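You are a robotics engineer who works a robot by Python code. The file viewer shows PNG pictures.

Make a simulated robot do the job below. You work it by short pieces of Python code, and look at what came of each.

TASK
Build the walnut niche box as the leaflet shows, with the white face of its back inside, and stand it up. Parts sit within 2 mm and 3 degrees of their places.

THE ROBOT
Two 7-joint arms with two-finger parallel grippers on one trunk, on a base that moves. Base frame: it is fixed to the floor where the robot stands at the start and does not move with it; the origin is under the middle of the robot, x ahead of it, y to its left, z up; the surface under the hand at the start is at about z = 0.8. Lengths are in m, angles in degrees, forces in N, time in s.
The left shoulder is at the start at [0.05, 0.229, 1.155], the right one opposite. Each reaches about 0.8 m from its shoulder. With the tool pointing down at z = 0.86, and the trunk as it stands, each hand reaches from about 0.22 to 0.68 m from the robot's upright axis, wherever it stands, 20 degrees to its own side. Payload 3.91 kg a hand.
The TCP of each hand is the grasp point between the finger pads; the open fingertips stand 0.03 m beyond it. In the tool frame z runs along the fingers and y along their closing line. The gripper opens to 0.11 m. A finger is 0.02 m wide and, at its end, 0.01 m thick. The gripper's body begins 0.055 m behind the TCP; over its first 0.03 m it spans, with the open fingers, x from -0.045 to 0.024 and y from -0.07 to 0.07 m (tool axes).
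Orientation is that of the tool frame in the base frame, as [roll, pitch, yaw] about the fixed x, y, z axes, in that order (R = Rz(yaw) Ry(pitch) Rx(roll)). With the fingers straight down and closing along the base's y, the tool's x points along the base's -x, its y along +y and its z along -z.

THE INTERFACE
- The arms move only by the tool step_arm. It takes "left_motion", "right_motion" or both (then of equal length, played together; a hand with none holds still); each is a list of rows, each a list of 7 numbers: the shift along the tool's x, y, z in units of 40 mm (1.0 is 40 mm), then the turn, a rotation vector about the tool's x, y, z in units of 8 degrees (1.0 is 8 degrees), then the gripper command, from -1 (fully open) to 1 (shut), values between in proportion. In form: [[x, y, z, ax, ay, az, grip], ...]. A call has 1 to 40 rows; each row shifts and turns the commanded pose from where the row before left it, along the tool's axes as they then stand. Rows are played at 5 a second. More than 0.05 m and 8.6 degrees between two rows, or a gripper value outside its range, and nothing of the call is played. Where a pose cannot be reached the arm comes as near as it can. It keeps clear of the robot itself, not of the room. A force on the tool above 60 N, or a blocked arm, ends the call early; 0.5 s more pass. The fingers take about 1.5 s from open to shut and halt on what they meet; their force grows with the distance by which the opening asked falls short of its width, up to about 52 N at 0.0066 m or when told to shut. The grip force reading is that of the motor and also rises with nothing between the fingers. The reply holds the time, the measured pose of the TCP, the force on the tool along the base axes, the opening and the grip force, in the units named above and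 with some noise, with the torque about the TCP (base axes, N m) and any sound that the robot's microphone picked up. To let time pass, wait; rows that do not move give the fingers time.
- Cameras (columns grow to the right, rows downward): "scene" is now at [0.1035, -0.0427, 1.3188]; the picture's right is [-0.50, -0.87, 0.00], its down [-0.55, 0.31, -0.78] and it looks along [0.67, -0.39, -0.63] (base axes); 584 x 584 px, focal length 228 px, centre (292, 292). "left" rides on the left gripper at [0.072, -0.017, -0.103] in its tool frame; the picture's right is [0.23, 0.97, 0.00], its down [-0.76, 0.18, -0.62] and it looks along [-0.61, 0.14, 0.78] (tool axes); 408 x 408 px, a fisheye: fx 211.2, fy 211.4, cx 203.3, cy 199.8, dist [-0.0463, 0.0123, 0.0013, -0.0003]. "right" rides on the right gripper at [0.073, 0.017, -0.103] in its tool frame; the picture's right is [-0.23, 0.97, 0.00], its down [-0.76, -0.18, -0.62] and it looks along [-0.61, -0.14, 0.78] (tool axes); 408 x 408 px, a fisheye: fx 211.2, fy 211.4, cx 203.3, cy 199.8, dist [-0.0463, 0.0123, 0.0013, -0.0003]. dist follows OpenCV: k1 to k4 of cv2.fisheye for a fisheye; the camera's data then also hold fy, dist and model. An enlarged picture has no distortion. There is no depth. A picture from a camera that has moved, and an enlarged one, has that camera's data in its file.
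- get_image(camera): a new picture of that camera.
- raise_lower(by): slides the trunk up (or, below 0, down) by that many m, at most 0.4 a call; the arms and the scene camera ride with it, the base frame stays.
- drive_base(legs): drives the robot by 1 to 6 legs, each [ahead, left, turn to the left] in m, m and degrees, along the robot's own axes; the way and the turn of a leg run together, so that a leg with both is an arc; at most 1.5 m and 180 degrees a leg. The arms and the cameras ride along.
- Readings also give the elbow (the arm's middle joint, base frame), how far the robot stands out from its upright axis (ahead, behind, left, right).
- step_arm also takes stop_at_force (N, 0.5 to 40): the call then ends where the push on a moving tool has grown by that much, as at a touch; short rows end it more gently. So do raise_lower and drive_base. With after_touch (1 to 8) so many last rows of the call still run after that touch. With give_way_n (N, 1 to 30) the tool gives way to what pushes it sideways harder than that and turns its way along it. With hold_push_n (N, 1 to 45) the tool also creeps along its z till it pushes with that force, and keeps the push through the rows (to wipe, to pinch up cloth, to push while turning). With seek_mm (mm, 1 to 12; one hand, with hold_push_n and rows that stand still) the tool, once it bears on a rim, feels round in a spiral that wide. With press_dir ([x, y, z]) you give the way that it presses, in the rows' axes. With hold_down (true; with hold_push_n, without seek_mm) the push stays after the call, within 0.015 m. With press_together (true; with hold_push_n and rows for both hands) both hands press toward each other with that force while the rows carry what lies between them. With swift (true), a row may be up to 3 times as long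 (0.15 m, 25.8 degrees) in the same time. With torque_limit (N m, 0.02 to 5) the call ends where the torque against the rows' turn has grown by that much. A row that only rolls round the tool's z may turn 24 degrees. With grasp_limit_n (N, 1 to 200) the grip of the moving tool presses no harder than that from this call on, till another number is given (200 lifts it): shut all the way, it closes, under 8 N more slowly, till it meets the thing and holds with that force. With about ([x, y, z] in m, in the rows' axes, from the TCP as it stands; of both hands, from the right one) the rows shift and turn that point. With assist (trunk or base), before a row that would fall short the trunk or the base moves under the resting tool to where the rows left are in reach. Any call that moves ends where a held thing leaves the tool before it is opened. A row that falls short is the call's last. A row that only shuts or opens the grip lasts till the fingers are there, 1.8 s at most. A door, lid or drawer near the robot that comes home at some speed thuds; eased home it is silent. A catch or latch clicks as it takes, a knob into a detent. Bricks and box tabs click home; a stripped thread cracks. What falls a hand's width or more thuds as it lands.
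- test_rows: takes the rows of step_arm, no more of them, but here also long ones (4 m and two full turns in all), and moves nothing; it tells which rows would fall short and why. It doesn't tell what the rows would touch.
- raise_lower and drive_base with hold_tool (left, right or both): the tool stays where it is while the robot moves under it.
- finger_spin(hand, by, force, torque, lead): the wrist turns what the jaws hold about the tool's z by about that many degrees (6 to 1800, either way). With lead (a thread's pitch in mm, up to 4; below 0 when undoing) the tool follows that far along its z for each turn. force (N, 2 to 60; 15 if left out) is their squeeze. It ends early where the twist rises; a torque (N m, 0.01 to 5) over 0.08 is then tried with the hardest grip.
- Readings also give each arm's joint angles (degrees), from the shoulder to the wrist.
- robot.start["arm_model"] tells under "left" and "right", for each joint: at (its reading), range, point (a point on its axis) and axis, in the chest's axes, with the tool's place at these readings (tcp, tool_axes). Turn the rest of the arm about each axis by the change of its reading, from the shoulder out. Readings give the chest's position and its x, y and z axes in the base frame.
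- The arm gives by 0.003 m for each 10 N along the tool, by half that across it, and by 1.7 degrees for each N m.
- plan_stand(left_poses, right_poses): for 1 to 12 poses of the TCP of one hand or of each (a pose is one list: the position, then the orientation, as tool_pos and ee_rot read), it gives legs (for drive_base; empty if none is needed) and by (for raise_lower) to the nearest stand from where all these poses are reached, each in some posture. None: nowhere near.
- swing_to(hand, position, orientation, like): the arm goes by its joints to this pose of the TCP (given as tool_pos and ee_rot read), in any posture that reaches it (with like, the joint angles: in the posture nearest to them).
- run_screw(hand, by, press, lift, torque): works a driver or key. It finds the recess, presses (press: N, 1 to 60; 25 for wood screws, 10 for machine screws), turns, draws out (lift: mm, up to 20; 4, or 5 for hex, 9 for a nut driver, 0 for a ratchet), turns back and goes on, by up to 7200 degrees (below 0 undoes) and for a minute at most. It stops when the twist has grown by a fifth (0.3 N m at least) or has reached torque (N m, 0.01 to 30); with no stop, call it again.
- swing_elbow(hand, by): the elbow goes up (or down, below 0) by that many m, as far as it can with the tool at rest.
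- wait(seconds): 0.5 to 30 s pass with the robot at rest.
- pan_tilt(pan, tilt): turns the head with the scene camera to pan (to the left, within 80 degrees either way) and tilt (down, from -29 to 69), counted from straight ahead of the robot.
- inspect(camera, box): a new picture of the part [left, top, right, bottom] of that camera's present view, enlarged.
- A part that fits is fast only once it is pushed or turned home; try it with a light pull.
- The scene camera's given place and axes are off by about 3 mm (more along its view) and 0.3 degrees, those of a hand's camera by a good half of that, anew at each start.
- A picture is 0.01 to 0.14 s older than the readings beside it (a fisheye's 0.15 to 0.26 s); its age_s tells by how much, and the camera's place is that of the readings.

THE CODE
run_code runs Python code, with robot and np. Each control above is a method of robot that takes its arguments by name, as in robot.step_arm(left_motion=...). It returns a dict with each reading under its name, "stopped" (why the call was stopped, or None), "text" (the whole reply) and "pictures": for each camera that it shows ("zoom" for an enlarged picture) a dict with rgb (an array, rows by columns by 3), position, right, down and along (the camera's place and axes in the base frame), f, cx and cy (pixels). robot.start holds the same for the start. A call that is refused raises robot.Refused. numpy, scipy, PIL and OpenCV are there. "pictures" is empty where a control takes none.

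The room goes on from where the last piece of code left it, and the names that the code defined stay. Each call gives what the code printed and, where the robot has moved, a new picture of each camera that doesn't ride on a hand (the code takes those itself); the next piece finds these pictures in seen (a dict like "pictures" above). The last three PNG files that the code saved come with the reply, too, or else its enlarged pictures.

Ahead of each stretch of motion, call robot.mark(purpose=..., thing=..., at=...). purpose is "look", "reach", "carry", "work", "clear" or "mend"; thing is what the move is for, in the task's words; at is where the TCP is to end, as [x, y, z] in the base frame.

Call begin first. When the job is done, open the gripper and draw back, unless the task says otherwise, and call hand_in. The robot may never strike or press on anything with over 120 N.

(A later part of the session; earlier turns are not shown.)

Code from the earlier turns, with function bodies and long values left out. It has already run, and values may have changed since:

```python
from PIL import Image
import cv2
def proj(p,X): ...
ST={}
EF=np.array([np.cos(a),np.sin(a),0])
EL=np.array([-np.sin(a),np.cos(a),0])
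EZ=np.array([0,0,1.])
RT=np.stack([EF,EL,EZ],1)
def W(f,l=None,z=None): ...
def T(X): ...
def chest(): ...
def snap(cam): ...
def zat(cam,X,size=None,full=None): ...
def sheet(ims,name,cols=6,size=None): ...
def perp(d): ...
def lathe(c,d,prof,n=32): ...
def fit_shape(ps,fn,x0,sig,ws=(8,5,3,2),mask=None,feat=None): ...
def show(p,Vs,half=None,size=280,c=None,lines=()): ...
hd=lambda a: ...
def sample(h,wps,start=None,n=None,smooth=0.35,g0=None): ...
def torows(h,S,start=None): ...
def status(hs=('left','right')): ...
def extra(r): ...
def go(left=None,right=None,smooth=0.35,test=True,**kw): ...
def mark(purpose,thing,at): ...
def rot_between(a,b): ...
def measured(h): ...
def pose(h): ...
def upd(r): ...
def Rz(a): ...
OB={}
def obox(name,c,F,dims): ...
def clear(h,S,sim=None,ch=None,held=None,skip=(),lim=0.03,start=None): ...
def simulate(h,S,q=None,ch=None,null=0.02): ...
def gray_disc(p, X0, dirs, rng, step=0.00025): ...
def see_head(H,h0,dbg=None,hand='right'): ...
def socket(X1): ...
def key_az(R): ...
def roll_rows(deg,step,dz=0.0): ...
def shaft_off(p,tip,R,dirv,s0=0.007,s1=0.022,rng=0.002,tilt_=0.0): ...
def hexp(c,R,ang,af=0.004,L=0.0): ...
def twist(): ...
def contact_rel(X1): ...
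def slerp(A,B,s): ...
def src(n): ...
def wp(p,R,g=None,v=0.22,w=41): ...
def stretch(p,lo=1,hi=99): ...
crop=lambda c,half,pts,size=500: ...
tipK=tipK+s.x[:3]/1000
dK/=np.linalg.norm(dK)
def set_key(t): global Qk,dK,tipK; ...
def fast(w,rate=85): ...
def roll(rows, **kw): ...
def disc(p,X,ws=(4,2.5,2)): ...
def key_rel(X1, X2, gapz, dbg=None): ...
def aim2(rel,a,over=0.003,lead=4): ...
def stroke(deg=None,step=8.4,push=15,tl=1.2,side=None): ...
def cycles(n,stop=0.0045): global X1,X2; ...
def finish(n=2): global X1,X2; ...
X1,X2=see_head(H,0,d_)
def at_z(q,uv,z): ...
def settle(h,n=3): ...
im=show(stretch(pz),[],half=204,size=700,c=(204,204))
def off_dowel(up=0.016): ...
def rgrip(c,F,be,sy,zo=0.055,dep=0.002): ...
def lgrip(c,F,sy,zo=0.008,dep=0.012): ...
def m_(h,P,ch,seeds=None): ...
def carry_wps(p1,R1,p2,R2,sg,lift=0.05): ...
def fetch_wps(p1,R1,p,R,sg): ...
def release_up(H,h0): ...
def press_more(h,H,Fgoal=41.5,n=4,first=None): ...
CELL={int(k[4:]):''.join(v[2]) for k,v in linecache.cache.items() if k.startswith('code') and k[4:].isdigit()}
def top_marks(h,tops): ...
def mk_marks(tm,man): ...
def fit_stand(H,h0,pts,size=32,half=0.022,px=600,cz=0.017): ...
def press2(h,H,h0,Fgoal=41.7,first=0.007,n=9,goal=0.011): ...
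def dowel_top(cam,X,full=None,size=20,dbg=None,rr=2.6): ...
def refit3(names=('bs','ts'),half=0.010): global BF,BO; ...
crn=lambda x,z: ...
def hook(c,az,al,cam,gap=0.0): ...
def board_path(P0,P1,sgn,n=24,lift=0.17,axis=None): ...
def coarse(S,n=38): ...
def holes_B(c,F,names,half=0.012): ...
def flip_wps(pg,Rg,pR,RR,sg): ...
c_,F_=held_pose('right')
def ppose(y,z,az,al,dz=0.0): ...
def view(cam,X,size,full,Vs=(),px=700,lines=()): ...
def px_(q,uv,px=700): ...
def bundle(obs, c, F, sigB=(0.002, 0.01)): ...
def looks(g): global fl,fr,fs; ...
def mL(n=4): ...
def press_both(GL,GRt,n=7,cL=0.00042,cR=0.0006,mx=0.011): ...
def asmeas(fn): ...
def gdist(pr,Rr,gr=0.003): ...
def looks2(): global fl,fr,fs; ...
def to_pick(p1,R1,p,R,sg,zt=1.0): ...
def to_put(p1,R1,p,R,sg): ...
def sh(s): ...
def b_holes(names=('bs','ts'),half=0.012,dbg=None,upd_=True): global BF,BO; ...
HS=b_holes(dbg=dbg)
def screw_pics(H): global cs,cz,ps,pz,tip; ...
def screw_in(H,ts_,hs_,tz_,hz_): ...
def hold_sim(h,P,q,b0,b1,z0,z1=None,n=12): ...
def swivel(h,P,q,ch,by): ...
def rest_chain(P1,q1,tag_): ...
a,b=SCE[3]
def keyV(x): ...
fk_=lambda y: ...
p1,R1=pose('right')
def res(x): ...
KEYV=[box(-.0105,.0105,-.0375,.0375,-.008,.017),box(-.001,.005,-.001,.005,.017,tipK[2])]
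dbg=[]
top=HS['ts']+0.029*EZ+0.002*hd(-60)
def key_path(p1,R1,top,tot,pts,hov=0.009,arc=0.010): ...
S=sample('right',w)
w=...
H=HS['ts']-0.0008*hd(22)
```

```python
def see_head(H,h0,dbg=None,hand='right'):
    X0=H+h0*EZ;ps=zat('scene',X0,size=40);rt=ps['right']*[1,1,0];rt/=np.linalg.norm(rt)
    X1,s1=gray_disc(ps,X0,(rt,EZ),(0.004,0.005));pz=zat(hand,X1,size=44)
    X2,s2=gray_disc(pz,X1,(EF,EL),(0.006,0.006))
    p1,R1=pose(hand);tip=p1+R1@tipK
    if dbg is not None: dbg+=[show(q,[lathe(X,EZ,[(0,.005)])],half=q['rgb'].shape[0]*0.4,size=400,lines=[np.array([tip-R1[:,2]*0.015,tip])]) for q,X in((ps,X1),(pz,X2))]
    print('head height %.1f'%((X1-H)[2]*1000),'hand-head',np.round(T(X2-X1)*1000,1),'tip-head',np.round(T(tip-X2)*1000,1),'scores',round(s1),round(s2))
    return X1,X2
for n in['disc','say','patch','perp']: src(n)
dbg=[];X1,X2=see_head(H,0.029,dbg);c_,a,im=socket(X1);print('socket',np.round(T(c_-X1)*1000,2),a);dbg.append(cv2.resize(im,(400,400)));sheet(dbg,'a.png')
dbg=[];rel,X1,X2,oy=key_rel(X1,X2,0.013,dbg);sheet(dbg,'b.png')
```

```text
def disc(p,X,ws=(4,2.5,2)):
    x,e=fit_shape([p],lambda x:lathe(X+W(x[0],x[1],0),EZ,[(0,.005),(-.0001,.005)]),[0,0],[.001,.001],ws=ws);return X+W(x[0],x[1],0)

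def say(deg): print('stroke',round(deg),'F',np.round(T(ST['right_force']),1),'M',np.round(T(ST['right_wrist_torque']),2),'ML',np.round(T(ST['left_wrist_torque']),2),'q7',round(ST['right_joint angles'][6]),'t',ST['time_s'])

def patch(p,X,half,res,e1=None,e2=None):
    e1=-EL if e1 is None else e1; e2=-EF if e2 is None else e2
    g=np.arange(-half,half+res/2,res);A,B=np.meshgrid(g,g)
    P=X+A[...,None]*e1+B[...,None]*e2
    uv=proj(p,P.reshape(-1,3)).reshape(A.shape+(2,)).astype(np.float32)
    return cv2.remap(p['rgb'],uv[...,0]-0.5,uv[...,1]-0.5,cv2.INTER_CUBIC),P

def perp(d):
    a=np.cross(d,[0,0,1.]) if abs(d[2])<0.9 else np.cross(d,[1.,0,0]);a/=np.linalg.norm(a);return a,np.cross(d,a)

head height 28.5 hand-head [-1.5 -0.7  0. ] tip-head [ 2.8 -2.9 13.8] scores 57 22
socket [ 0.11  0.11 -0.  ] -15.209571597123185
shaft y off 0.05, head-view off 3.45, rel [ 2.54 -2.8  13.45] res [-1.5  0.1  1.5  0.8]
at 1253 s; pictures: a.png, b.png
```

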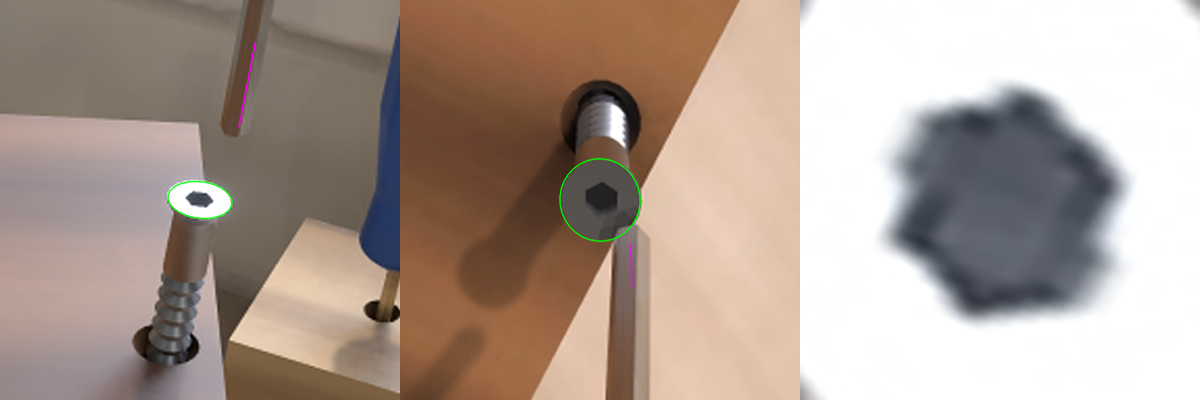

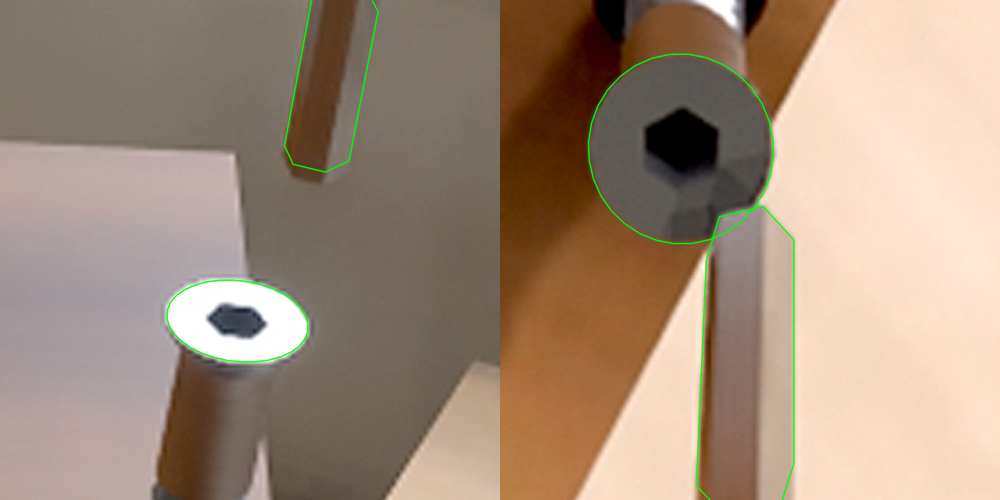

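```python
rel=rel-0.0007*EZ;mark('work','screw',pose('right')[0]-rel)
print(aim2(rel,a));settle('right');X1,X2=see_head(H,0.0285);dbg=[];rel,X1,X2,oy=key_rel(X1,X2,0.003,dbg);status(['right']);sheet(dbg,'a.png')
```

```text
>>  stops so far: 1
-13.51607937580269
head height 28.5 hand-head [-2.  -0.8  0. ] tip-head [-0.1  0.7  4.6] scores 57 13
shaft y off 0.05, head-view off -0.60, rel [-0.09  0.49  3.41] res [-0.9  0.1  0.8  0.7]
right T [ 737.7  103.  1255.1] z [-0.019 -0.013 -1.   ] x [ 0.194  0.981 -0.016] F [ 0.2 -0.8 -0.9] M [-0.02 -0.01  0.01] w 0.075 gf 51.5 q [135, 51, -111, 99, 121, -101, -161] el [ 0.76 -0.19  1.38]
at 1255 s; pictures: scene, a.png
```

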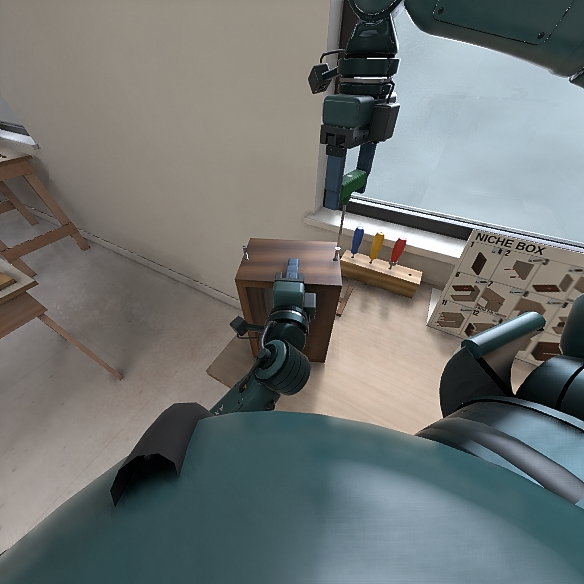

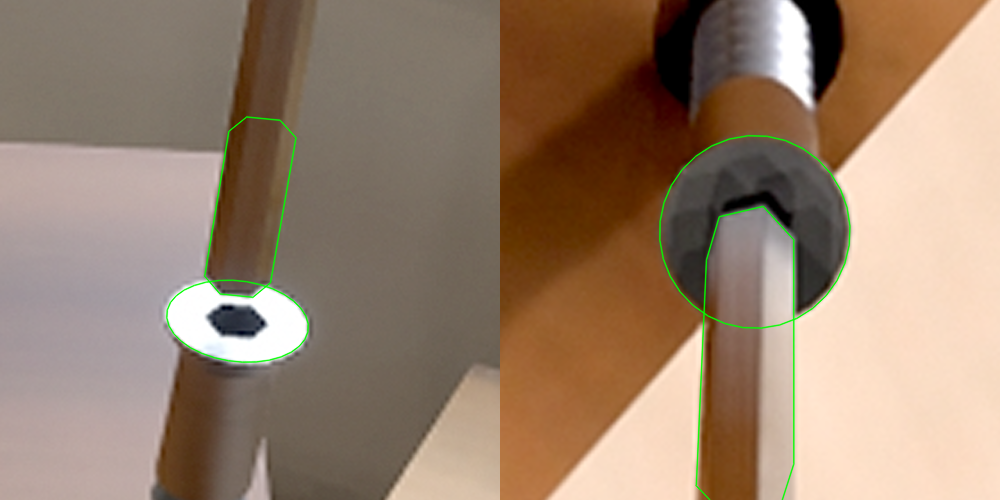

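```python
def seat(rel):
    v=-(pose('right')[1]@Qk).T@(rel*[1,1,0])/0.04;z0=measured('right')[0][2]-rel[2]
    r=roll([[v[0],v[1],-0.001/0.04,0,0,0,1],[0,0,0,0,0,0,1]]+[[0,0,0,0,0,0,1]]*2+roll_rows(15,3),hold_push_n=11,torque_limit=1.5)
    print('sunk',np.round((z0-measured('right')[0][2])*1000,1),np.round(T(ST['right_force']),1),np.round(T(ST['right_wrist_torque']),2))
    ps=zat('scene',X1,size=48);pz=zat('right',X1,size=60);sheet([show(stretch(ps),[],half=110,size=500,c=proj(ps,X1)[0]),show(stretch(pz),[],half=70,size=500,c=proj(pz,X2)[0])],'a.png')
seat(rel)
```

```text
>>  stops so far: 1
sunk 2.9 [-0.1 -0.5  8.3] [-0.02  0.08  0.01]
at 1258 s; pictures: scene, a.png
```

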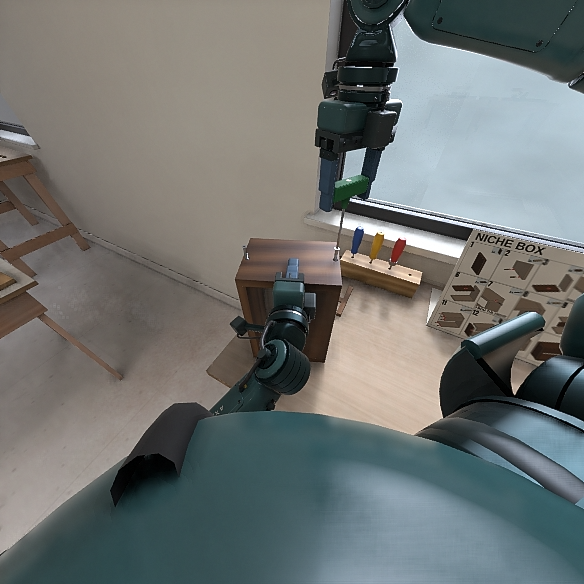

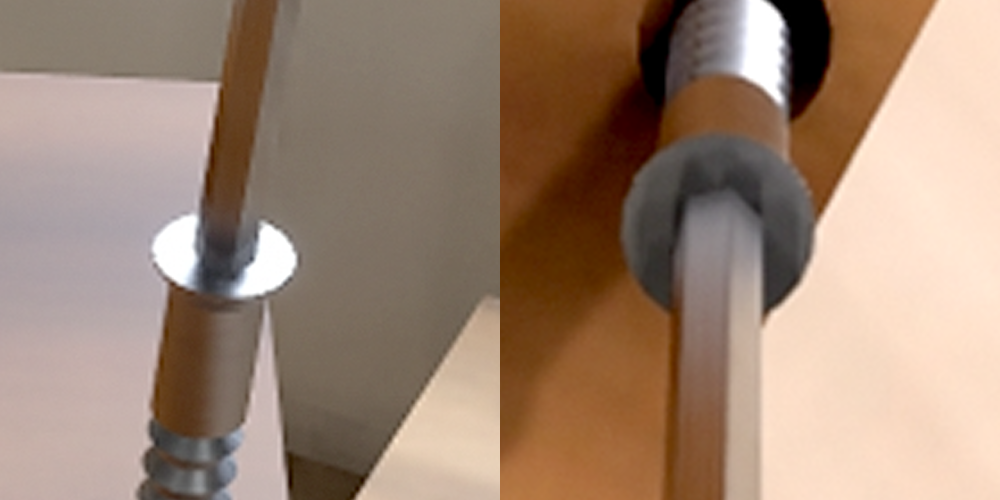

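```python
X1,X2=see_head(H,0.0285);side=-(X1-H)*[1,1,0];print(np.round(T(side)*1000,2))
r=stroke(push=20,side=side*(np.linalg.norm(side)>0.0005))
dbg=[];X1,X2=see_head(H,0.026,dbg);sheet(dbg,'a.png');print(np.round(T(X1-H)*1000,2))
```

```text
head height 28.2 hand-head [-2.  -0.5  0. ] tip-head [ 0.1  0.2 -1.5] scores 41 19
[-0.12  0.22  0.  ]
>>  stops so far: 1
stroke 310 F [ 1.4 -0.7 21.6] M [-0.13 -0.12  0.26] ML [0.02 0.08 0.01] q7 154 t 1265.3
head height 26.3 hand-head [-1.   0.5  0. ] tip-head [-0.  -0.2 -2.4] scores 42 12
[ 0.12 -0.22 26.25]
at 1265 s; pictures: scene, a.png
```

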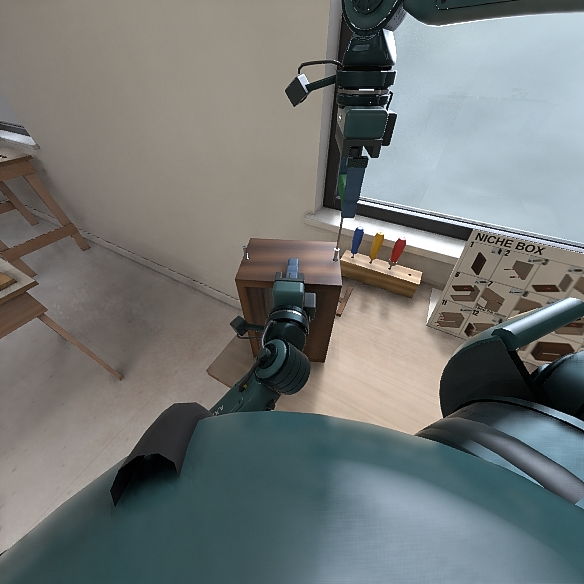

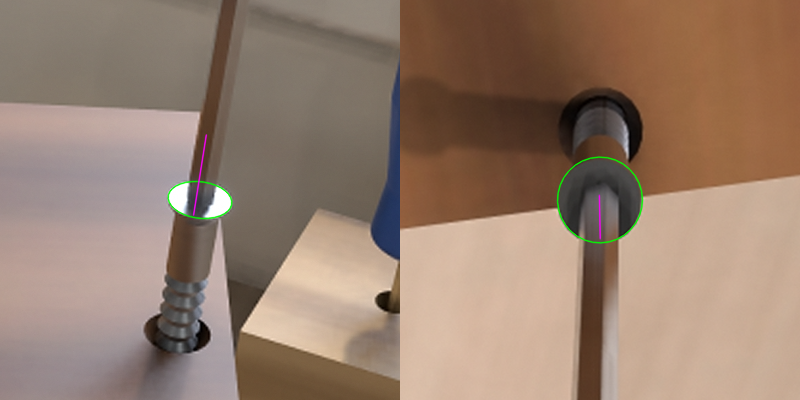

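```python
_extra0=extra
dbg=cycles(2);sheet(dbg,'a.png',size=300)
```

```text
>>  stops so far: 1
head height 26.3 hand-head [-1.5 -0.2  0. ] tip-head [ 0.6 -0.4  6.7] scores 60 28
shaft y off -0.10, head-view off 0.50, rel [-0.59 -1.02  3.18] res [-0.7  0.1  0.7  0.3]
>>  stops so far: 1
sunk 5.7 twist 0.26
>>  stops so far: 1
stroke 282 F [-0.6 -2.4 13. ] M [-0.23  0.09  0.36] ML [-0.    0.05 -0.03] q7 154 t 1274.6
head height 23.9 hand-head [-1.2  0.3  0. ] tip-head [ 0.3 -0.3 -3.3] scores 43 14
>>  stops so far: 1
head height 23.9 hand-head [ 0.  -0.7  0. ] tip-head [0.8 1.3 5.2] scores 61 21
shaft y off -0.30, head-view off -0.95, rel [-0.03  1.06  3.01] res [-0.  0.  0.  0.]
>>  stops so far: 1
sunk 4.7 twist 0.33
>>  stops so far: 1
stroke 286 F [ 0.6 -1.3 12.8] M [-0.06  0.06  0.46] ML [-0.01  0.02 -0.08] q7 155 t 1283.6
head height 21.3 hand-head [-1.3 -0.2  0. ] tip-head [ 0.5 -0.3 -3.4] scores 43 15
at 1284 s; pictures: scene, a.png
```

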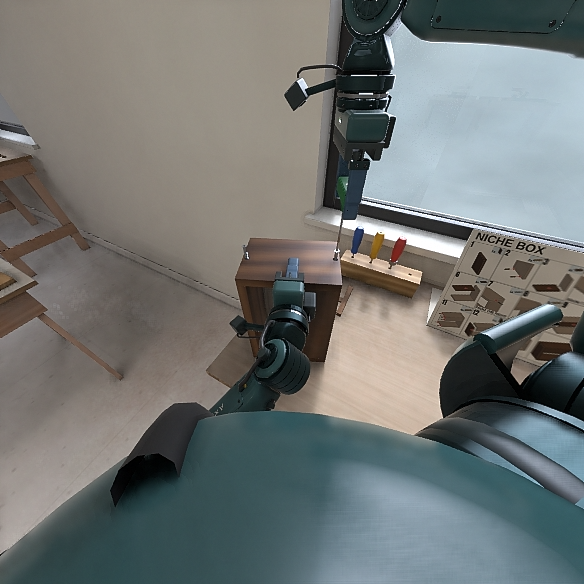

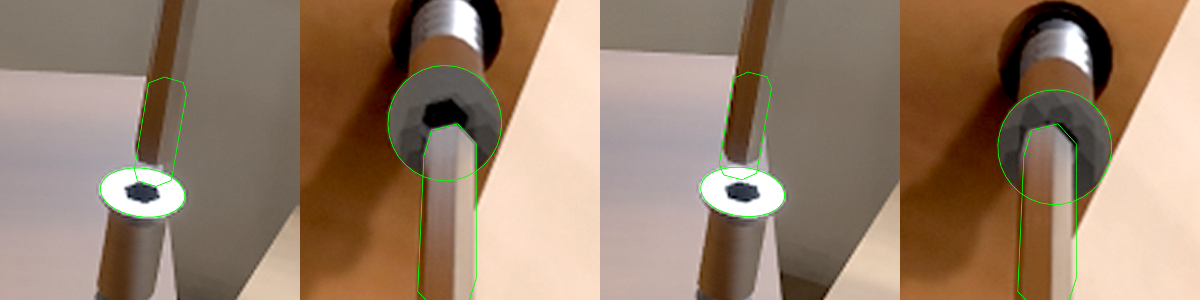

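```python
def back(flats=5,side=None):
    f=max(0,T(ST['right_force'])[2]);up=0.0058+0.0005*f;deg=60*flats+5
    rows=[[0,0,-0.3*up/0.04,0,0,-(2+2*max(0,twist()))/8,1.0],[0,0,-0.35*up/0.04,0,0,0,1.0],[0,0,-0.35*up/0.04,0,0,0,1.0],[0,0,0,0,0,0,1.0]]
    return roll(rows+roll_rows(-(deg-2),23)+[[0,0,0,0,0,0,1.0]]*2,swift=True)
def engage(hh,last,dbg=None):
    X1,X2=see_head(H,hh);p1,R1=pose('right');gz=float(np.clip((p1+R1@tipK-X2)[2]-0.0006,0.002,0.007));rel,X1,X2,oy=key_rel(X1,X2,gz,dbg);assert np.linalg.norm(rel[:2])<0.005
    v=-(pose('right')[1]@Qk).T@(rel*[1,1,0])/0.04;z0=measured('right')[0][2]-rel[2]
    r=roll([[v[0],v[1],-0.003/0.04,0,0,0,1],[0,0,0,0,0,0,1],[0,0,0,0,0,0,1]]+roll_rows(20,4),hold_push_n=10,torque_limit=1.5)
    print('sunk %.1f twist %.2f'%((z0-measured('right')[0][2])*1000,twist()))
    for i in range(2):
        if twist()>min(0.35,0.5*last): return True
        rel,_,_=contact_rel(X1);print('not in; rel',np.round(T(rel)*1000,2));v=-(pose('right')[1]@Qk).T@rel/0.04
        r=roll([[float(v[0]),float(v[1]),0,0,0,-1,1.0],[0,0,0,0,0,-1,1],[0,0,0,0,0,-1,1]]+roll_rows(36,4),hold_push_n=9,torque_limit=1.5)
    return twist()>min(0.35,0.5*last)
dbg=cycles(4);sheet(dbg,'a.png',size=250,cols=4)
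```

```text
>>  stops so far: 1
head height 21.3 hand-head [-0.   0.5  0. ] tip-head [ 0.9 -0.9  4.1] scores 64 31
shaft y off -0.35, head-view off 0.25, rel [ 0.43 -0.32  3.99] res [-1.6  0.1  1.6  0.8]
>>  stops so far: 1
sunk 2.3 twist 0.39
>>  stops so far: 1
stroke 286 F [-0.8 -2.  14.4] M [-0.35  0.08  0.51] ML [ 0.01  0.04 -0.06] q7 155 t 1292.9
head height 19.0 hand-head [-1.5 -0.5  0. ] tip-head [ 0.4 -0.2 -3.4] scores 42 17
>>  stops so far: 1
head height 18.7 hand-head [-1.5 -0.7  0. ] tip-head [-0.6  1.2  4.4] scores 57 31
shaft y off -0.25, head-view off -1.25, rel [-1.02  0.97  3.62] res [ 0.6 -0.  -0.6 -0.3]
>>  stops so far: 1
sunk 3.1 twist 0.47
>>  stops so far: 1
stroke 286 F [-0.8 -1.1 14. ] M [-0.11  0.1   0.14] ML [0.01 0.02 0.06] q7 157 t 1301.8
head height 16.4 hand-head [-1.   1.3  0. ] tip-head [ 0.3 -0.5 -3.8] scores 41 21
>>  stops so far: 1
head height 16.4 hand-head [-0.3 -1.7  0. ] tip-head [0.5 0.9 4. ] scores 60 30
shaft y off -0.35, head-view off -0.20, rel [0.03 0.47 3.01] res [ 1.3 -0.1 -1.3 -0.6]
>>  stops so far: 1
sunk 3.9 twist 0.53
>>  stops so far: 1
stroke 285 F [-0.6 -0.7 13.9] M [-0.1   0.08  0.59] ML [-0.03  0.11 -0.04] q7 156 t 1311.1
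head height 13.8 hand-head [-1.3  0.5  0. ] tip-head [ 0.4 -0.3 -3.5] scores 38 25
>>  stops so far: 1
head height 14.0 hand-head [-1.5  0.3  0. ] tip-head [ 0.9 -0.6  4.6] scores 58 28
shaft y off -0.30, head-view off 0.10, rel [ 0.43 -0.24  4.63] res [-2.1  0.2  2.1  1.1]
>>  stops so far: 1
sunk 3.0 twist 0.60
>>  stops so far: 1
stroke 286 F [-0.8 -0.5 12.3] M [-0.11 -0.01  0.2 ] ML [-0.01  0.12 -0.17] q7 157 t 1320.9
head height 11.4 hand-head [-1.3  0.8  0. ] tip-head [ 0.3 -0.4 -3.6] scores 38 29
at 1321 s; pictures: scene, a.png
```

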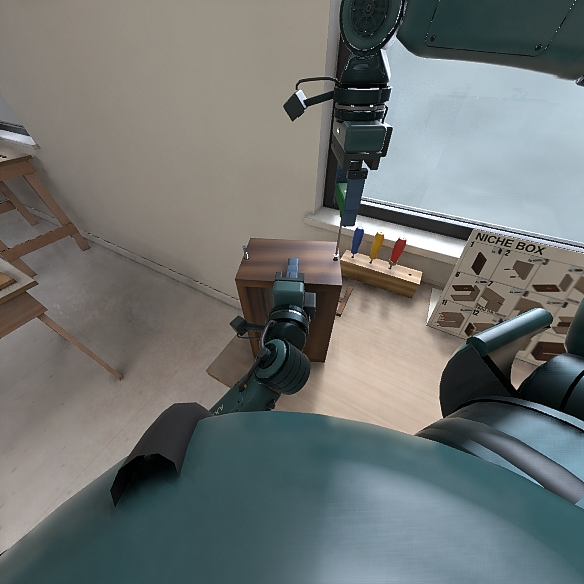

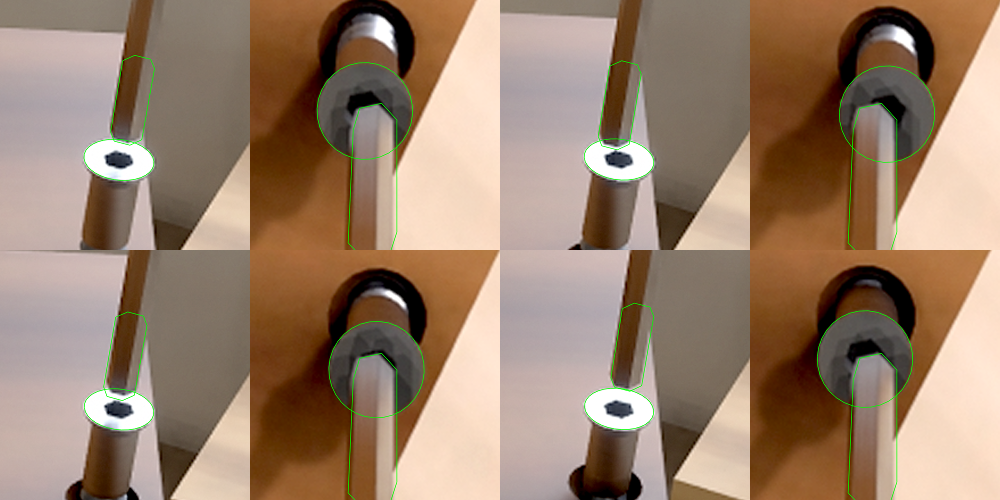

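```python
dbg=cycles(3);d_=[];X1,X2=see_head(H,(X1-H)[2],d_);sheet(d_,'a.png',size=350)
```

```text
>>  stops so far: 1
head height 11.4 hand-head [-0.3 -0.3  0. ] tip-head [ 0.3 -0.6  3.8] scores 53 29
shaft y off -0.35, head-view off 1.00, rel [-0.14 -0.95  2.8 ] res [ 1.6 -0.1 -1.6 -0.7]
>>  stops so far: 1
sunk 3.1 twist 0.72
>>  stops so far: 1
stroke 286 F [-0.8 -1.1 13.5] M [-0.28  0.04  0.25] ML [-0.01 -0.04  0.05] q7 156 t 1330.9
head height 8.6 hand-head [-1.3 -1.3  0. ] tip-head [ 0.2  0.1 -2.3] scores 36 28
>>  stops so far: 1
head height 8.8 hand-head [-1.  -0.7  0. ] tip-head [0.9 0.  4.1] scores 54 28
shaft y off -0.35, head-view off -0.00, rel [0.55 0.21 3.65] res [-0.6  0.   0.6  0.3]
>>  stops so far: 1
sunk 3.2 twist 0.79
>>  stops so far: 1
stroke 285 F [-0.2 -0.2 14.3] M [-0.11  0.09  0.66] ML [-0.    0.08 -0.12] q7 158 t 1341.2
head height 6.2 hand-head [-1.3 -0.2  0. ] tip-head [ 0.2 -0.3 -3.5] scores 38 29
>>  stops so far: 1
head height 6.2 hand-head [-1. -1.  0.] tip-head [1.  0.2 3.4] scores 48 27
shaft y off -0.20, head-view off 0.40, rel [0.99 0.07 2.82] res [-0.1  0.   0.1  0. ]
>>  stops so far: 1
sunk 3.3 twist 0.92
>>  stops so far: 1
stroke 287 F [-1.3 -0.1 13. ] M [0.09 0.01 0.9 ] ML [-0.06  0.08 -0.02] q7 158 t 1350.9
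head height 3.6 hand-head [-1.2  0.3  0. ] tip-head [ 0.2 -0.5 -3.7] scores 42 30
head height 3.6 hand-head [-1.2  0.   0. ] tip-head [ 0.3 -0.5 -3.7] scores 42 28
at 1351 s; pictures: scene, a.png
```

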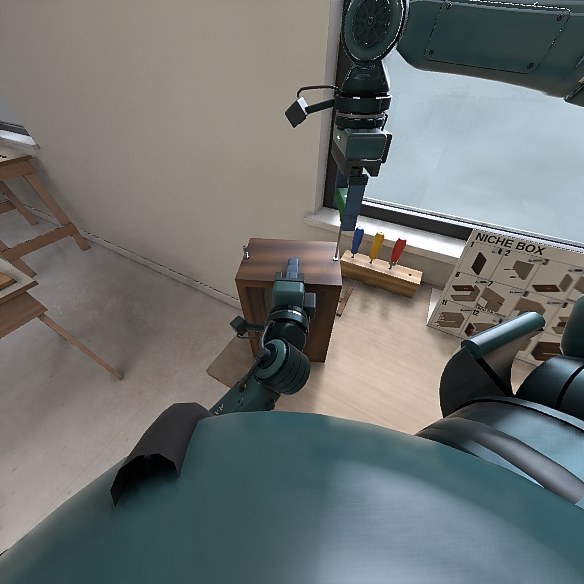

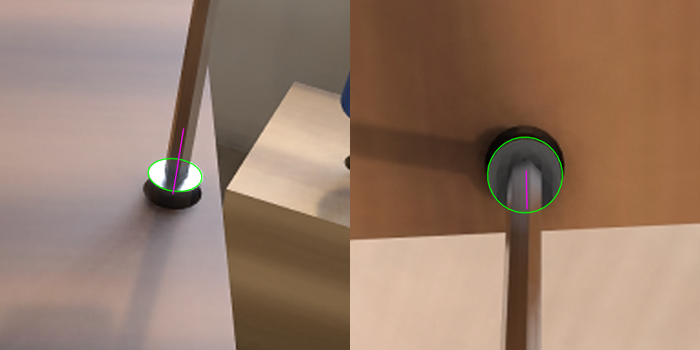

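```python
print(finish());d_=[];X1,X2=see_head(H,0,d_);d_.append(cv2.resize(zat('scene',H,size=24)['rgb'],(400,400)));sheet(d_,'a.png',size=400);status()
```

```text
>>  stops so far: 1
head height 3.6 hand-head [-1.5 -1.7  0. ] tip-head [0.1 0.9 3.4] scores 53 27
shaft y off -0.20, head-view off -0.55, rel [-0.24  0.54  2.7 ] res [ 0.3 -0.  -0.3 -0.1]
>>  stops so far: 1
sunk 3.5 twist 0.95
twist before 0.95
>>  stops so far: 1
stroke 287 F [ 1.6 -1.  13.6] M [-0.13 -0.15  1.06] ML [-0.02 -0.02 -0.17] q7 157 t 1362.2
head height 1.0 hand-head [-1.5  0.3  0. ] tip-head [ 0.3 -0.8 -3.9] scores 46 31
>>  stops so far: 1
head height 1.0 hand-head [-1.7 -1.5  0. ] tip-head [0.1 1.1 7.4] scores 60 32
shaft y off -0.25, head-view off -0.75, rel [-0.59  0.72  6.44] res [ 1.1 -0.1 -1.1 -0.6]
>>  stops so far: 1
sunk 1.4 twist 1.04
twist before 1.04
>>  stops so far: 1 | stopped in row 23 (right hand): the torque grew by the amount asked; the commanded pose is now the measured one
stroke 287 F [-1.1  0.   0.3] M [ 0.   -0.03 -0.01] ML [ 0.02 -0.   -0.12] q7 41 t 1374.9
head height -0.8 hand-head [-2.8 -2.3  0. ] tip-head [-0.1  0.6 -2.7] scores 39 50
True
head height -0.8 hand-head [-2.8 -2.3  0. ] tip-head [-0.1  0.6 -2.7] scores 39 49
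left T [ 662.3  160.9 1090.8] z [0.909 0.416 0.001] x [-0.416  0.909  0.001] F [-1.   1.1 -3.6] M [ 0.02 -0.   -0.12] w 0.018 gf 52.2 q [23, -5, -67, 109, -44, -56, -37] el [0.24 0.2  0.95]
right T [ 735.5  102.1 1218.5] z [ 0.028 -0.    -1.   ] x [-0.449 -0.893 -0.013] F [-1.1  0.   0.3] M [ 0.   -0.03 -0.01] w 0.0751 gf 51.6 q [116, 55, -90, 106, 109, -106, 41] el [ 0.78 -0.18  1.32]
at 1375 s; pictures: scene, a.png
```

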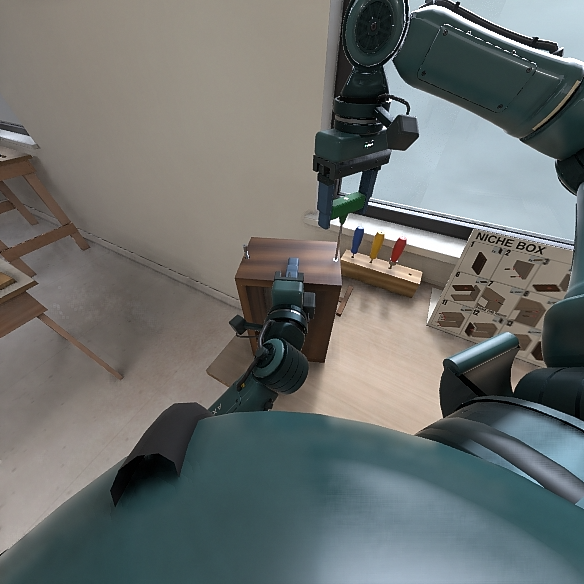

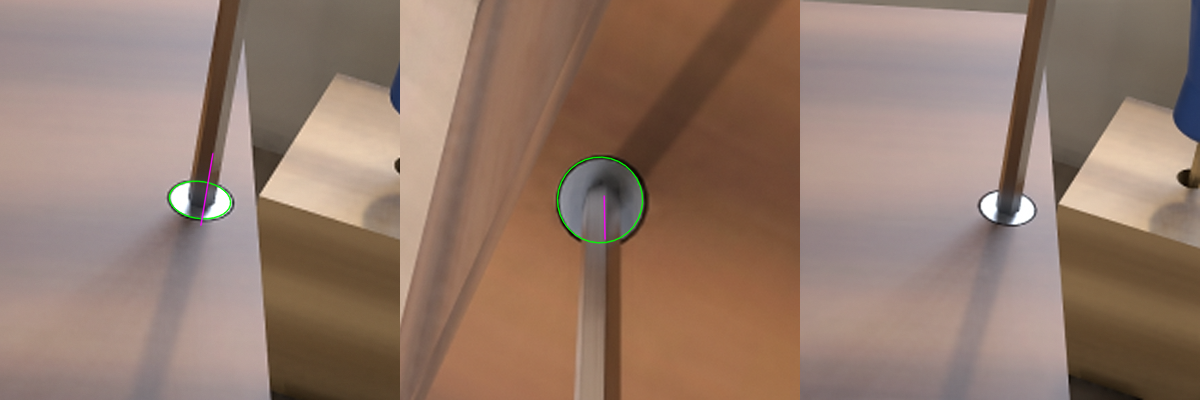

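```python
OB.pop('s_ts',None);HS['ts']=H.copy()
fs=snap('scene');H=HS['bs']-0.0008*hd(22);q=zat('scene',H+0.015*EZ,size=40,full=fs);rt=q['right']*[1,1,0];rt/=np.linalg.norm(rt)
X1,s1=gray_disc(zat('scene',H+0.029*EZ,size=40,full=fs),H+0.029*EZ,(rt,EZ),(0.006,0.006));c_,a,im=socket(X1);print(np.round(T(X1-H)*1000,1),s1,a)
sheet([show(q,[lathe(X1,EZ,[(0,.005)]),lathe(H,EZ,[(0,.0055)])],half=150,size=500,c=(292,292)),cv2.resize(im,(500,500))],'a.png')
p1,R1=pose('right');print(key_az(R1@Qk))
for tot0 in(150,180,210):
    Rt_=Rz(tot0)@R1;d_=(key_az(Rt_@Qk)+30-a+30)%60-30-4;tot=tot0-d_;top=np.r_[X1[:2],H[2]+0.0285];Re=Rz(tot)@rot_between(R1@dK,-EZ)@R1;pe=top+0.010*EZ-Re@tipK
    w=[wp(p1+0.012*EZ,R1,v=0.04)]+fast([wp(np.r_[(0.75*p1+0.25*pe)[:2],pe[2]-0.008],Rz(tot*0.3)@R1,v=0.15),wp(np.r_[(0.2*p1+0.8*pe)[:2],pe[2]+0.008],Rz(tot*0.85)@R1,v=0.15),wp(pe+0.005*EZ,Re,v=0.1),wp(pe,Re,v=0.05)]);S=sample('right',w);s=simulate('right',S,None,chest());print(round(tot),sh(s),s['q'][:,5].min().round())
```

```text
[ 0.2 -0.4 31.2] 18.438107 -11.499825524345532
-116.71569946537241
139 e0 m8 q2max 55 [115, 21, -88, 75, 111, -106, -94] -107.0
199 e0 m6 q2max 55 [113, 20, -86, 74, 109, -108, -154] -109.0
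199 e0 m6 q2max 55 [113, 20, -86, 74, 109, -108, -154] -109.0
at 1375 s; pictures: a.png
```

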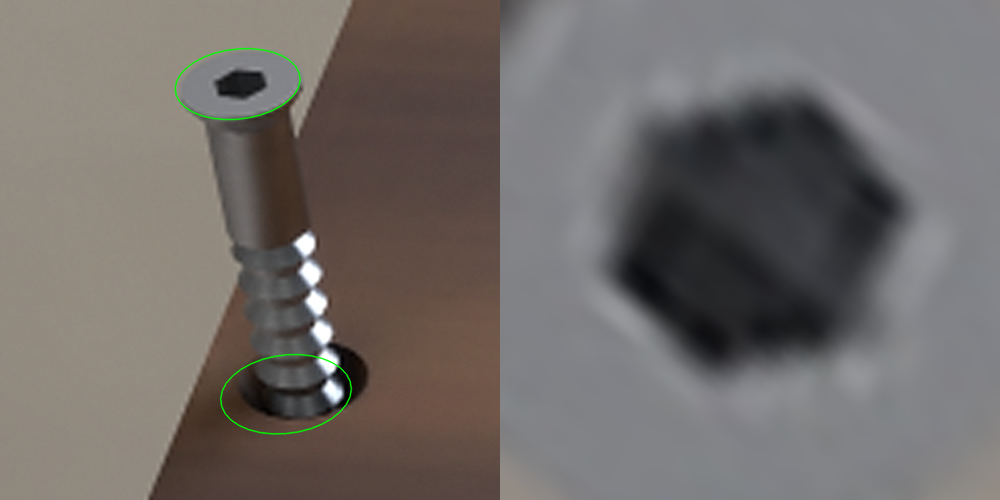

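```python
H=at_z(q,crop((292,292),150,[(304,380)])[0],H[2]);HS['bs']=H.copy();obox('s_bs',H+0.015*EZ,RT,[.01,.01,.03])
X1,s1=gray_disc(zat('scene',H+0.029*EZ,size=40,full=fs),H+0.029*EZ,(rt,EZ),(0.006,0.006));print(np.round(T(X1-H)*1000,1))
tot=199.0;top=np.r_[X1[:2],H[2]+0.029];Re=Rz(tot)@rot_between(R1@dK,-EZ)@R1;pe=top+0.009*EZ-Re@tipK
w=[wp(p1+0.012*EZ,R1,v=0.04)]+fast([wp(np.r_[(0.75*p1+0.25*pe)[:2],pe[2]-0.008],Rz(tot*0.3)@R1,v=0.15),wp(np.r_[(0.2*p1+0.8*pe)[:2],pe[2]+0.008],Rz(tot*0.85)@R1,v=0.15),wp(pe+0.005*EZ,Re,v=0.1),wp(pe,Re,v=0.05)]);S=sample('right',w);clear('right',S[2:],held=KEYV,lim=0.03)
mark('carry','hex key',pe);go(right=w,swift=True,loaded=True);upd(robot.wait(seconds=0.7));settle('right');status()
dbg=[];X1,X2=see_head(H,0.029,dbg);c_,a,im=socket(X1);print('socket',np.round(T(c_-X1)*1000,2),a);sheet(dbg,'a.png')
p1,R1=pose('right');gz=(p1+R1@tipK-X2)[2]-0.0006;dbg=[];rel,X1,X2,oy=key_rel(X1,X2,gz,dbg);sheet(dbg,'b.png')
```

```text
[-0.6  1.1 30. ]
right clear: held-s_bs 8@13, held-xB 12@0, held-xtop 30@0
>>  stops so far: 1
left T [ 662.3  160.9 1090.8] z [0.909 0.416 0.001] x [-0.416  0.909  0.001] F [-0.3 -0.8 -1. ] M [ 0.08 -0.14  0.  ] w 0.018 gf 51.3 q [23, -5, -67, 109, -44, -56, -37] el [0.24 0.2  0.95]
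right T [ 656.7  268.5 1259.9] z [-0.019 -0.012 -1.   ] x [ 0.133  0.991 -0.015] F [-0.1  0.4 -0.4] M [ 0.   -0.01  0.02] w 0.0751 gf 52.0 q [114, 20, -88, 73, 111, -107, -155] el [ 0.73 -0.01  1.36]
head height 30.0 hand-head [0.3 0.3 0. ] tip-head [0.3 0.9 7.9] scores 19 30
socket [-0.17 -0.18  0.  ] -10.413533723160207
shaft y off -0.20, head-view off -0.70, rel [0.12 0.76 7.65] res [-0.6  0.   0.6  0.5]
at 1379 s; pictures: scene, a.png, b.png
```

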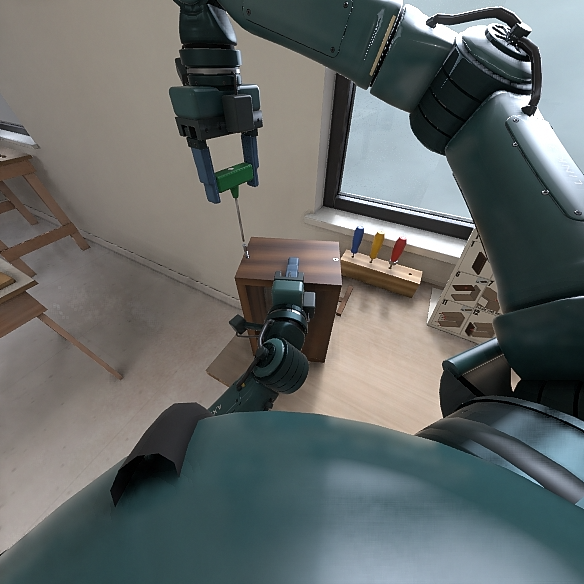

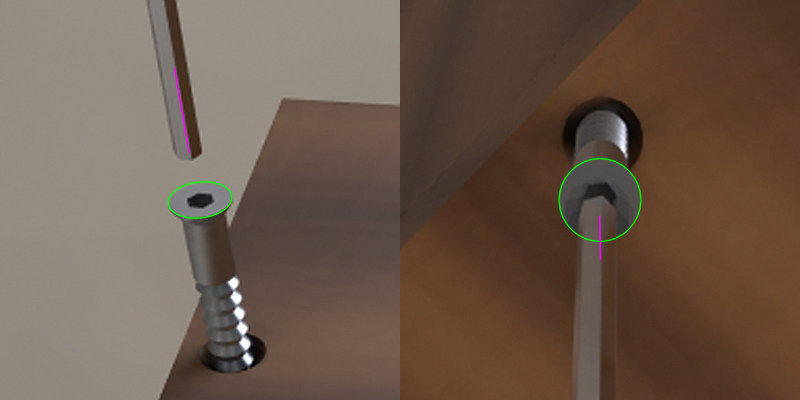

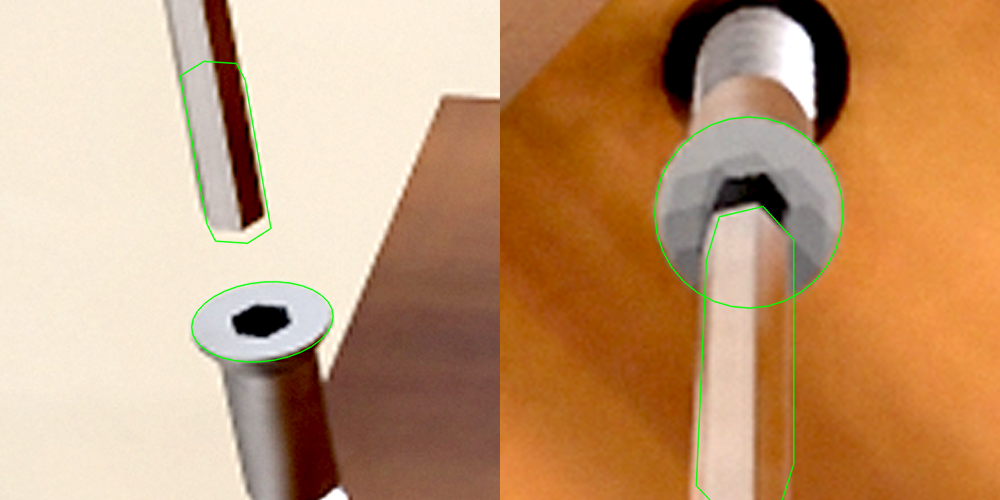

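```python
set_key(tipK+[0,-0.00025,0]);rel=rel+0.0008*EZ;mark('work','screw',pose('right')[0]-rel)
print(aim2(rel,a));settle('right');X1,X2=see_head(H,0.0295);p1,R1=pose('right');gz=(p1+R1@tipK-X2)[2];dbg=[];rel,X1,X2,oy=key_rel(X1,X2,gz,dbg);sheet(dbg,'b.png')
if np.linalg.norm(rel[:2])<0.0015: seat(rel)
```

```text
>>  stops so far: 1
-1.229000090727311
head height 30.0 hand-head [0.3 1.3 0. ] tip-head [ 0.2 -1.1  3.2] scores 17 30
shaft y off -1.80, head-view off 0.60, rel [-1.48 -1.25  2.45] res [ 1.5 -0.1 -1.5 -1.3]
at 1381 s; pictures: scene, b.png
```

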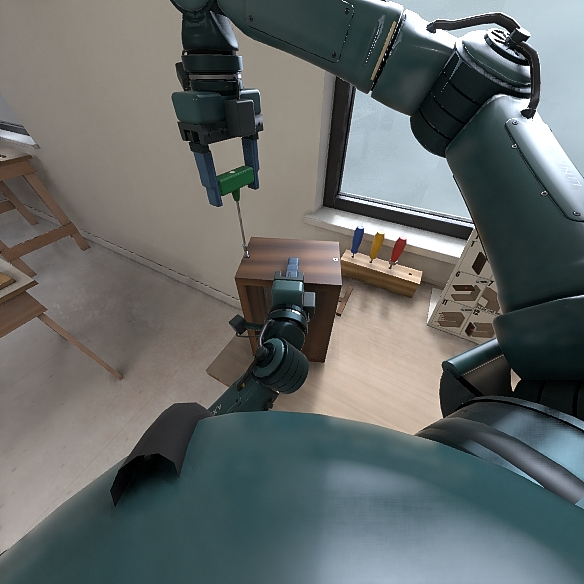

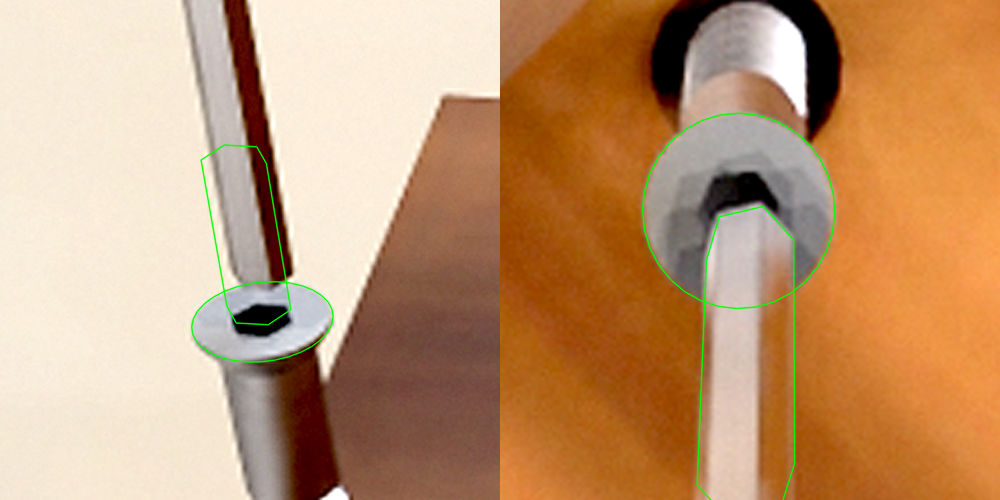

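```python
def key_rel(X1,X2,gapz,dbg=None):
    p1,R1=pose('right');Rs=R1@Qk;tip=p1+R1@tipK;ps=zat('scene',X1+0.006*EZ,size=48);pz=zat('right',tip,size=60)
    X2=disc(pz,X2);X1=disc(ps,X1)
    rt=ps['right']*[1,1,0];rt/=np.linalg.norm(rt);th=X1+gapz*EZ;oh=shaft_off(ps,th,Rs,rt,0.003,0.016,rng=0.003)
    o=pz['position'];u=(tip-o);u/=np.linalg.norm(u);a_,b_=perp(u);r0=tip-X2;so=0.2 if abs(oh-(tip-X2)@rt)<0.0011 else 5
    A=np.array([a_/0.15,b_/0.15,rt/so,EZ/0.6]);b=np.array([r0@a_/0.15,r0@b_/0.15,oh/so,gapz/0.6]);rel=np.linalg.lstsq(A,b,rcond=None)[0]
    print('head-view off %.2f, rel'%(oh*1000),np.round(T(rel)*1000,2),'res',np.round((A@rel-b)*1000,1))
    if dbg is not None: dbg+=[show(stretch(ps),[hexp(X1+rel,Rs,0,L=0.012),lathe(X1,EZ,[(0,.005)])],half=110,size=500,c=proj(ps,X1+0.006*EZ)[0]),show(stretch(pz),[hexp(tip,Rs,0,L=0.03),lathe(X2,EZ,[(0,.005)])],half=70,size=500,c=proj(pz,tip)[0])]
    return rel,X1,X2,0.0
X1,X2=see_head(H,0.0295);dbg=[];rel,X1,X2,oy=key_rel(X1,X2,0.0042,dbg);sheet(dbg,'b.png')
if np.linalg.norm(rel[:2])<0.0015: seat(rel)
```

```text
head height 30.0 hand-head [0.3 1.3 0. ] tip-head [ 0.2 -1.1  3.2] scores 17 29
head-view off 0.55, rel [ 0.42 -0.54  4.45] res [-0.5  0.   0.6  0.4]
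>>  stops so far: 1
sunk 2.1 [-0.4 -1.   9.6] [-0.12  0.1  -0.02]
at 1383 s; pictures: scene, b.png, a.png
```

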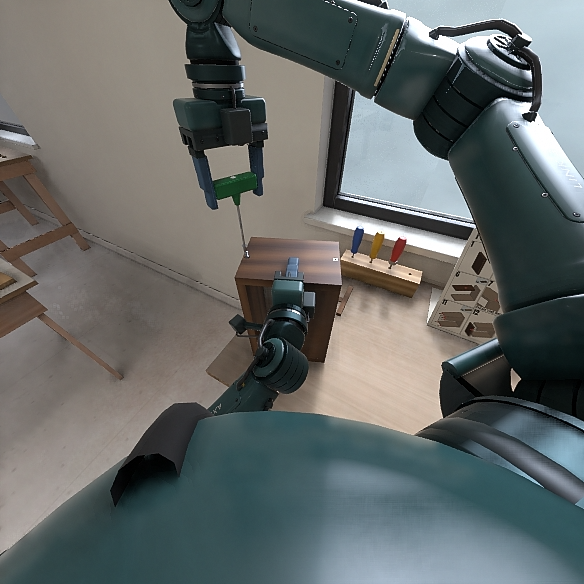

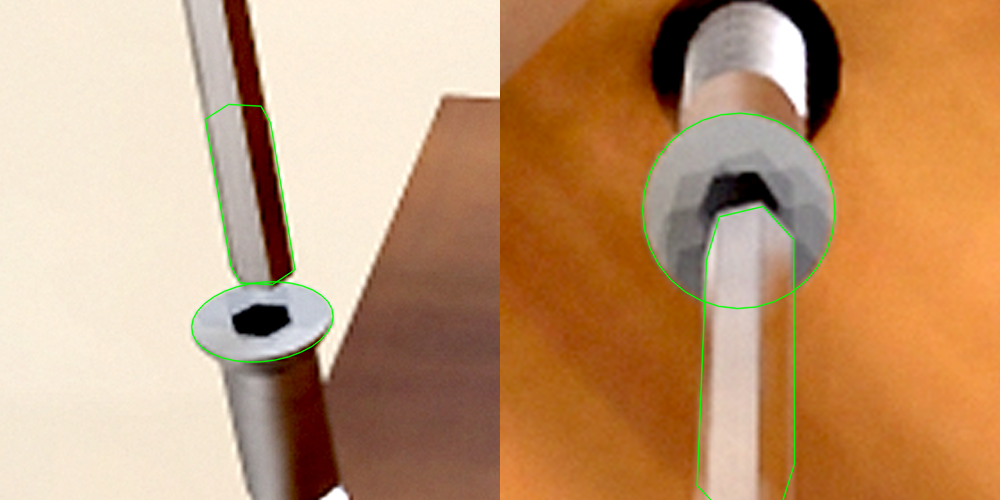

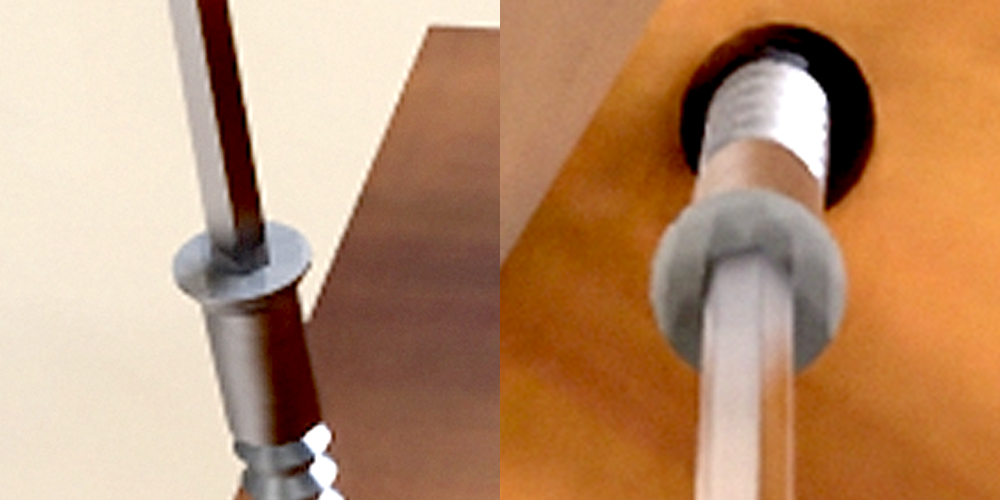

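```python
X1,X2=see_head(H,0.029);pz=zat('right',H,size=50);x,e=fit_shape([pz],lambda x:lathe(H+W(x[0],x[1],0),EZ,[(0,.0055),(-.0001,.0055)]),[0,0],[.002,.002],ws=(10,6,3));Hh=H+W(x[0],x[1],0);X2b=disc(pz,np.r_[X2[:2],H[2]+0.0288])
print('scene lean',np.round(T(X1-H)*1000,2),'hand lean',np.round(T(X2b-Hh)*1000,2))
Image.fromarray(show(pz,[lathe(Hh,EZ,[(0,.0055)]),lathe(X2b,EZ,[(0,.005)])],size=400)).save('b.png')
lean=(X1-H)*[1,1,0];side=-lean*0.9
r=stroke(push=20,side=side)
dbg=[];X1,X2=see_head(H,0.027,dbg);sheet(dbg,'a.png');print(np.round(T(X1-H)*1000,2))
```

```text
head height 28.7 hand-head [-0.5 -1.5  0. ] tip-head [-0.1 -0.3 -2.1] scores 7 27
scene lean [-1.09  1.97 28.75] hand lean [-0.68  1.25 28.8 ]
>>  stops so far: 1
stroke 303 F [-0.3 -1.3 19.5] M [-0.09  0.05  0.24] ML [-0.01 -0.03 -0.01] q7 158 t 1390.9
head height 26.5 hand-head [-1.7  0.3  0. ] tip-head [ 0.3 -0.4 -2.6] scores 17 36
[ 0.   0.  26.5]
at 1391 s; pictures: scene, b.png, a.png
```

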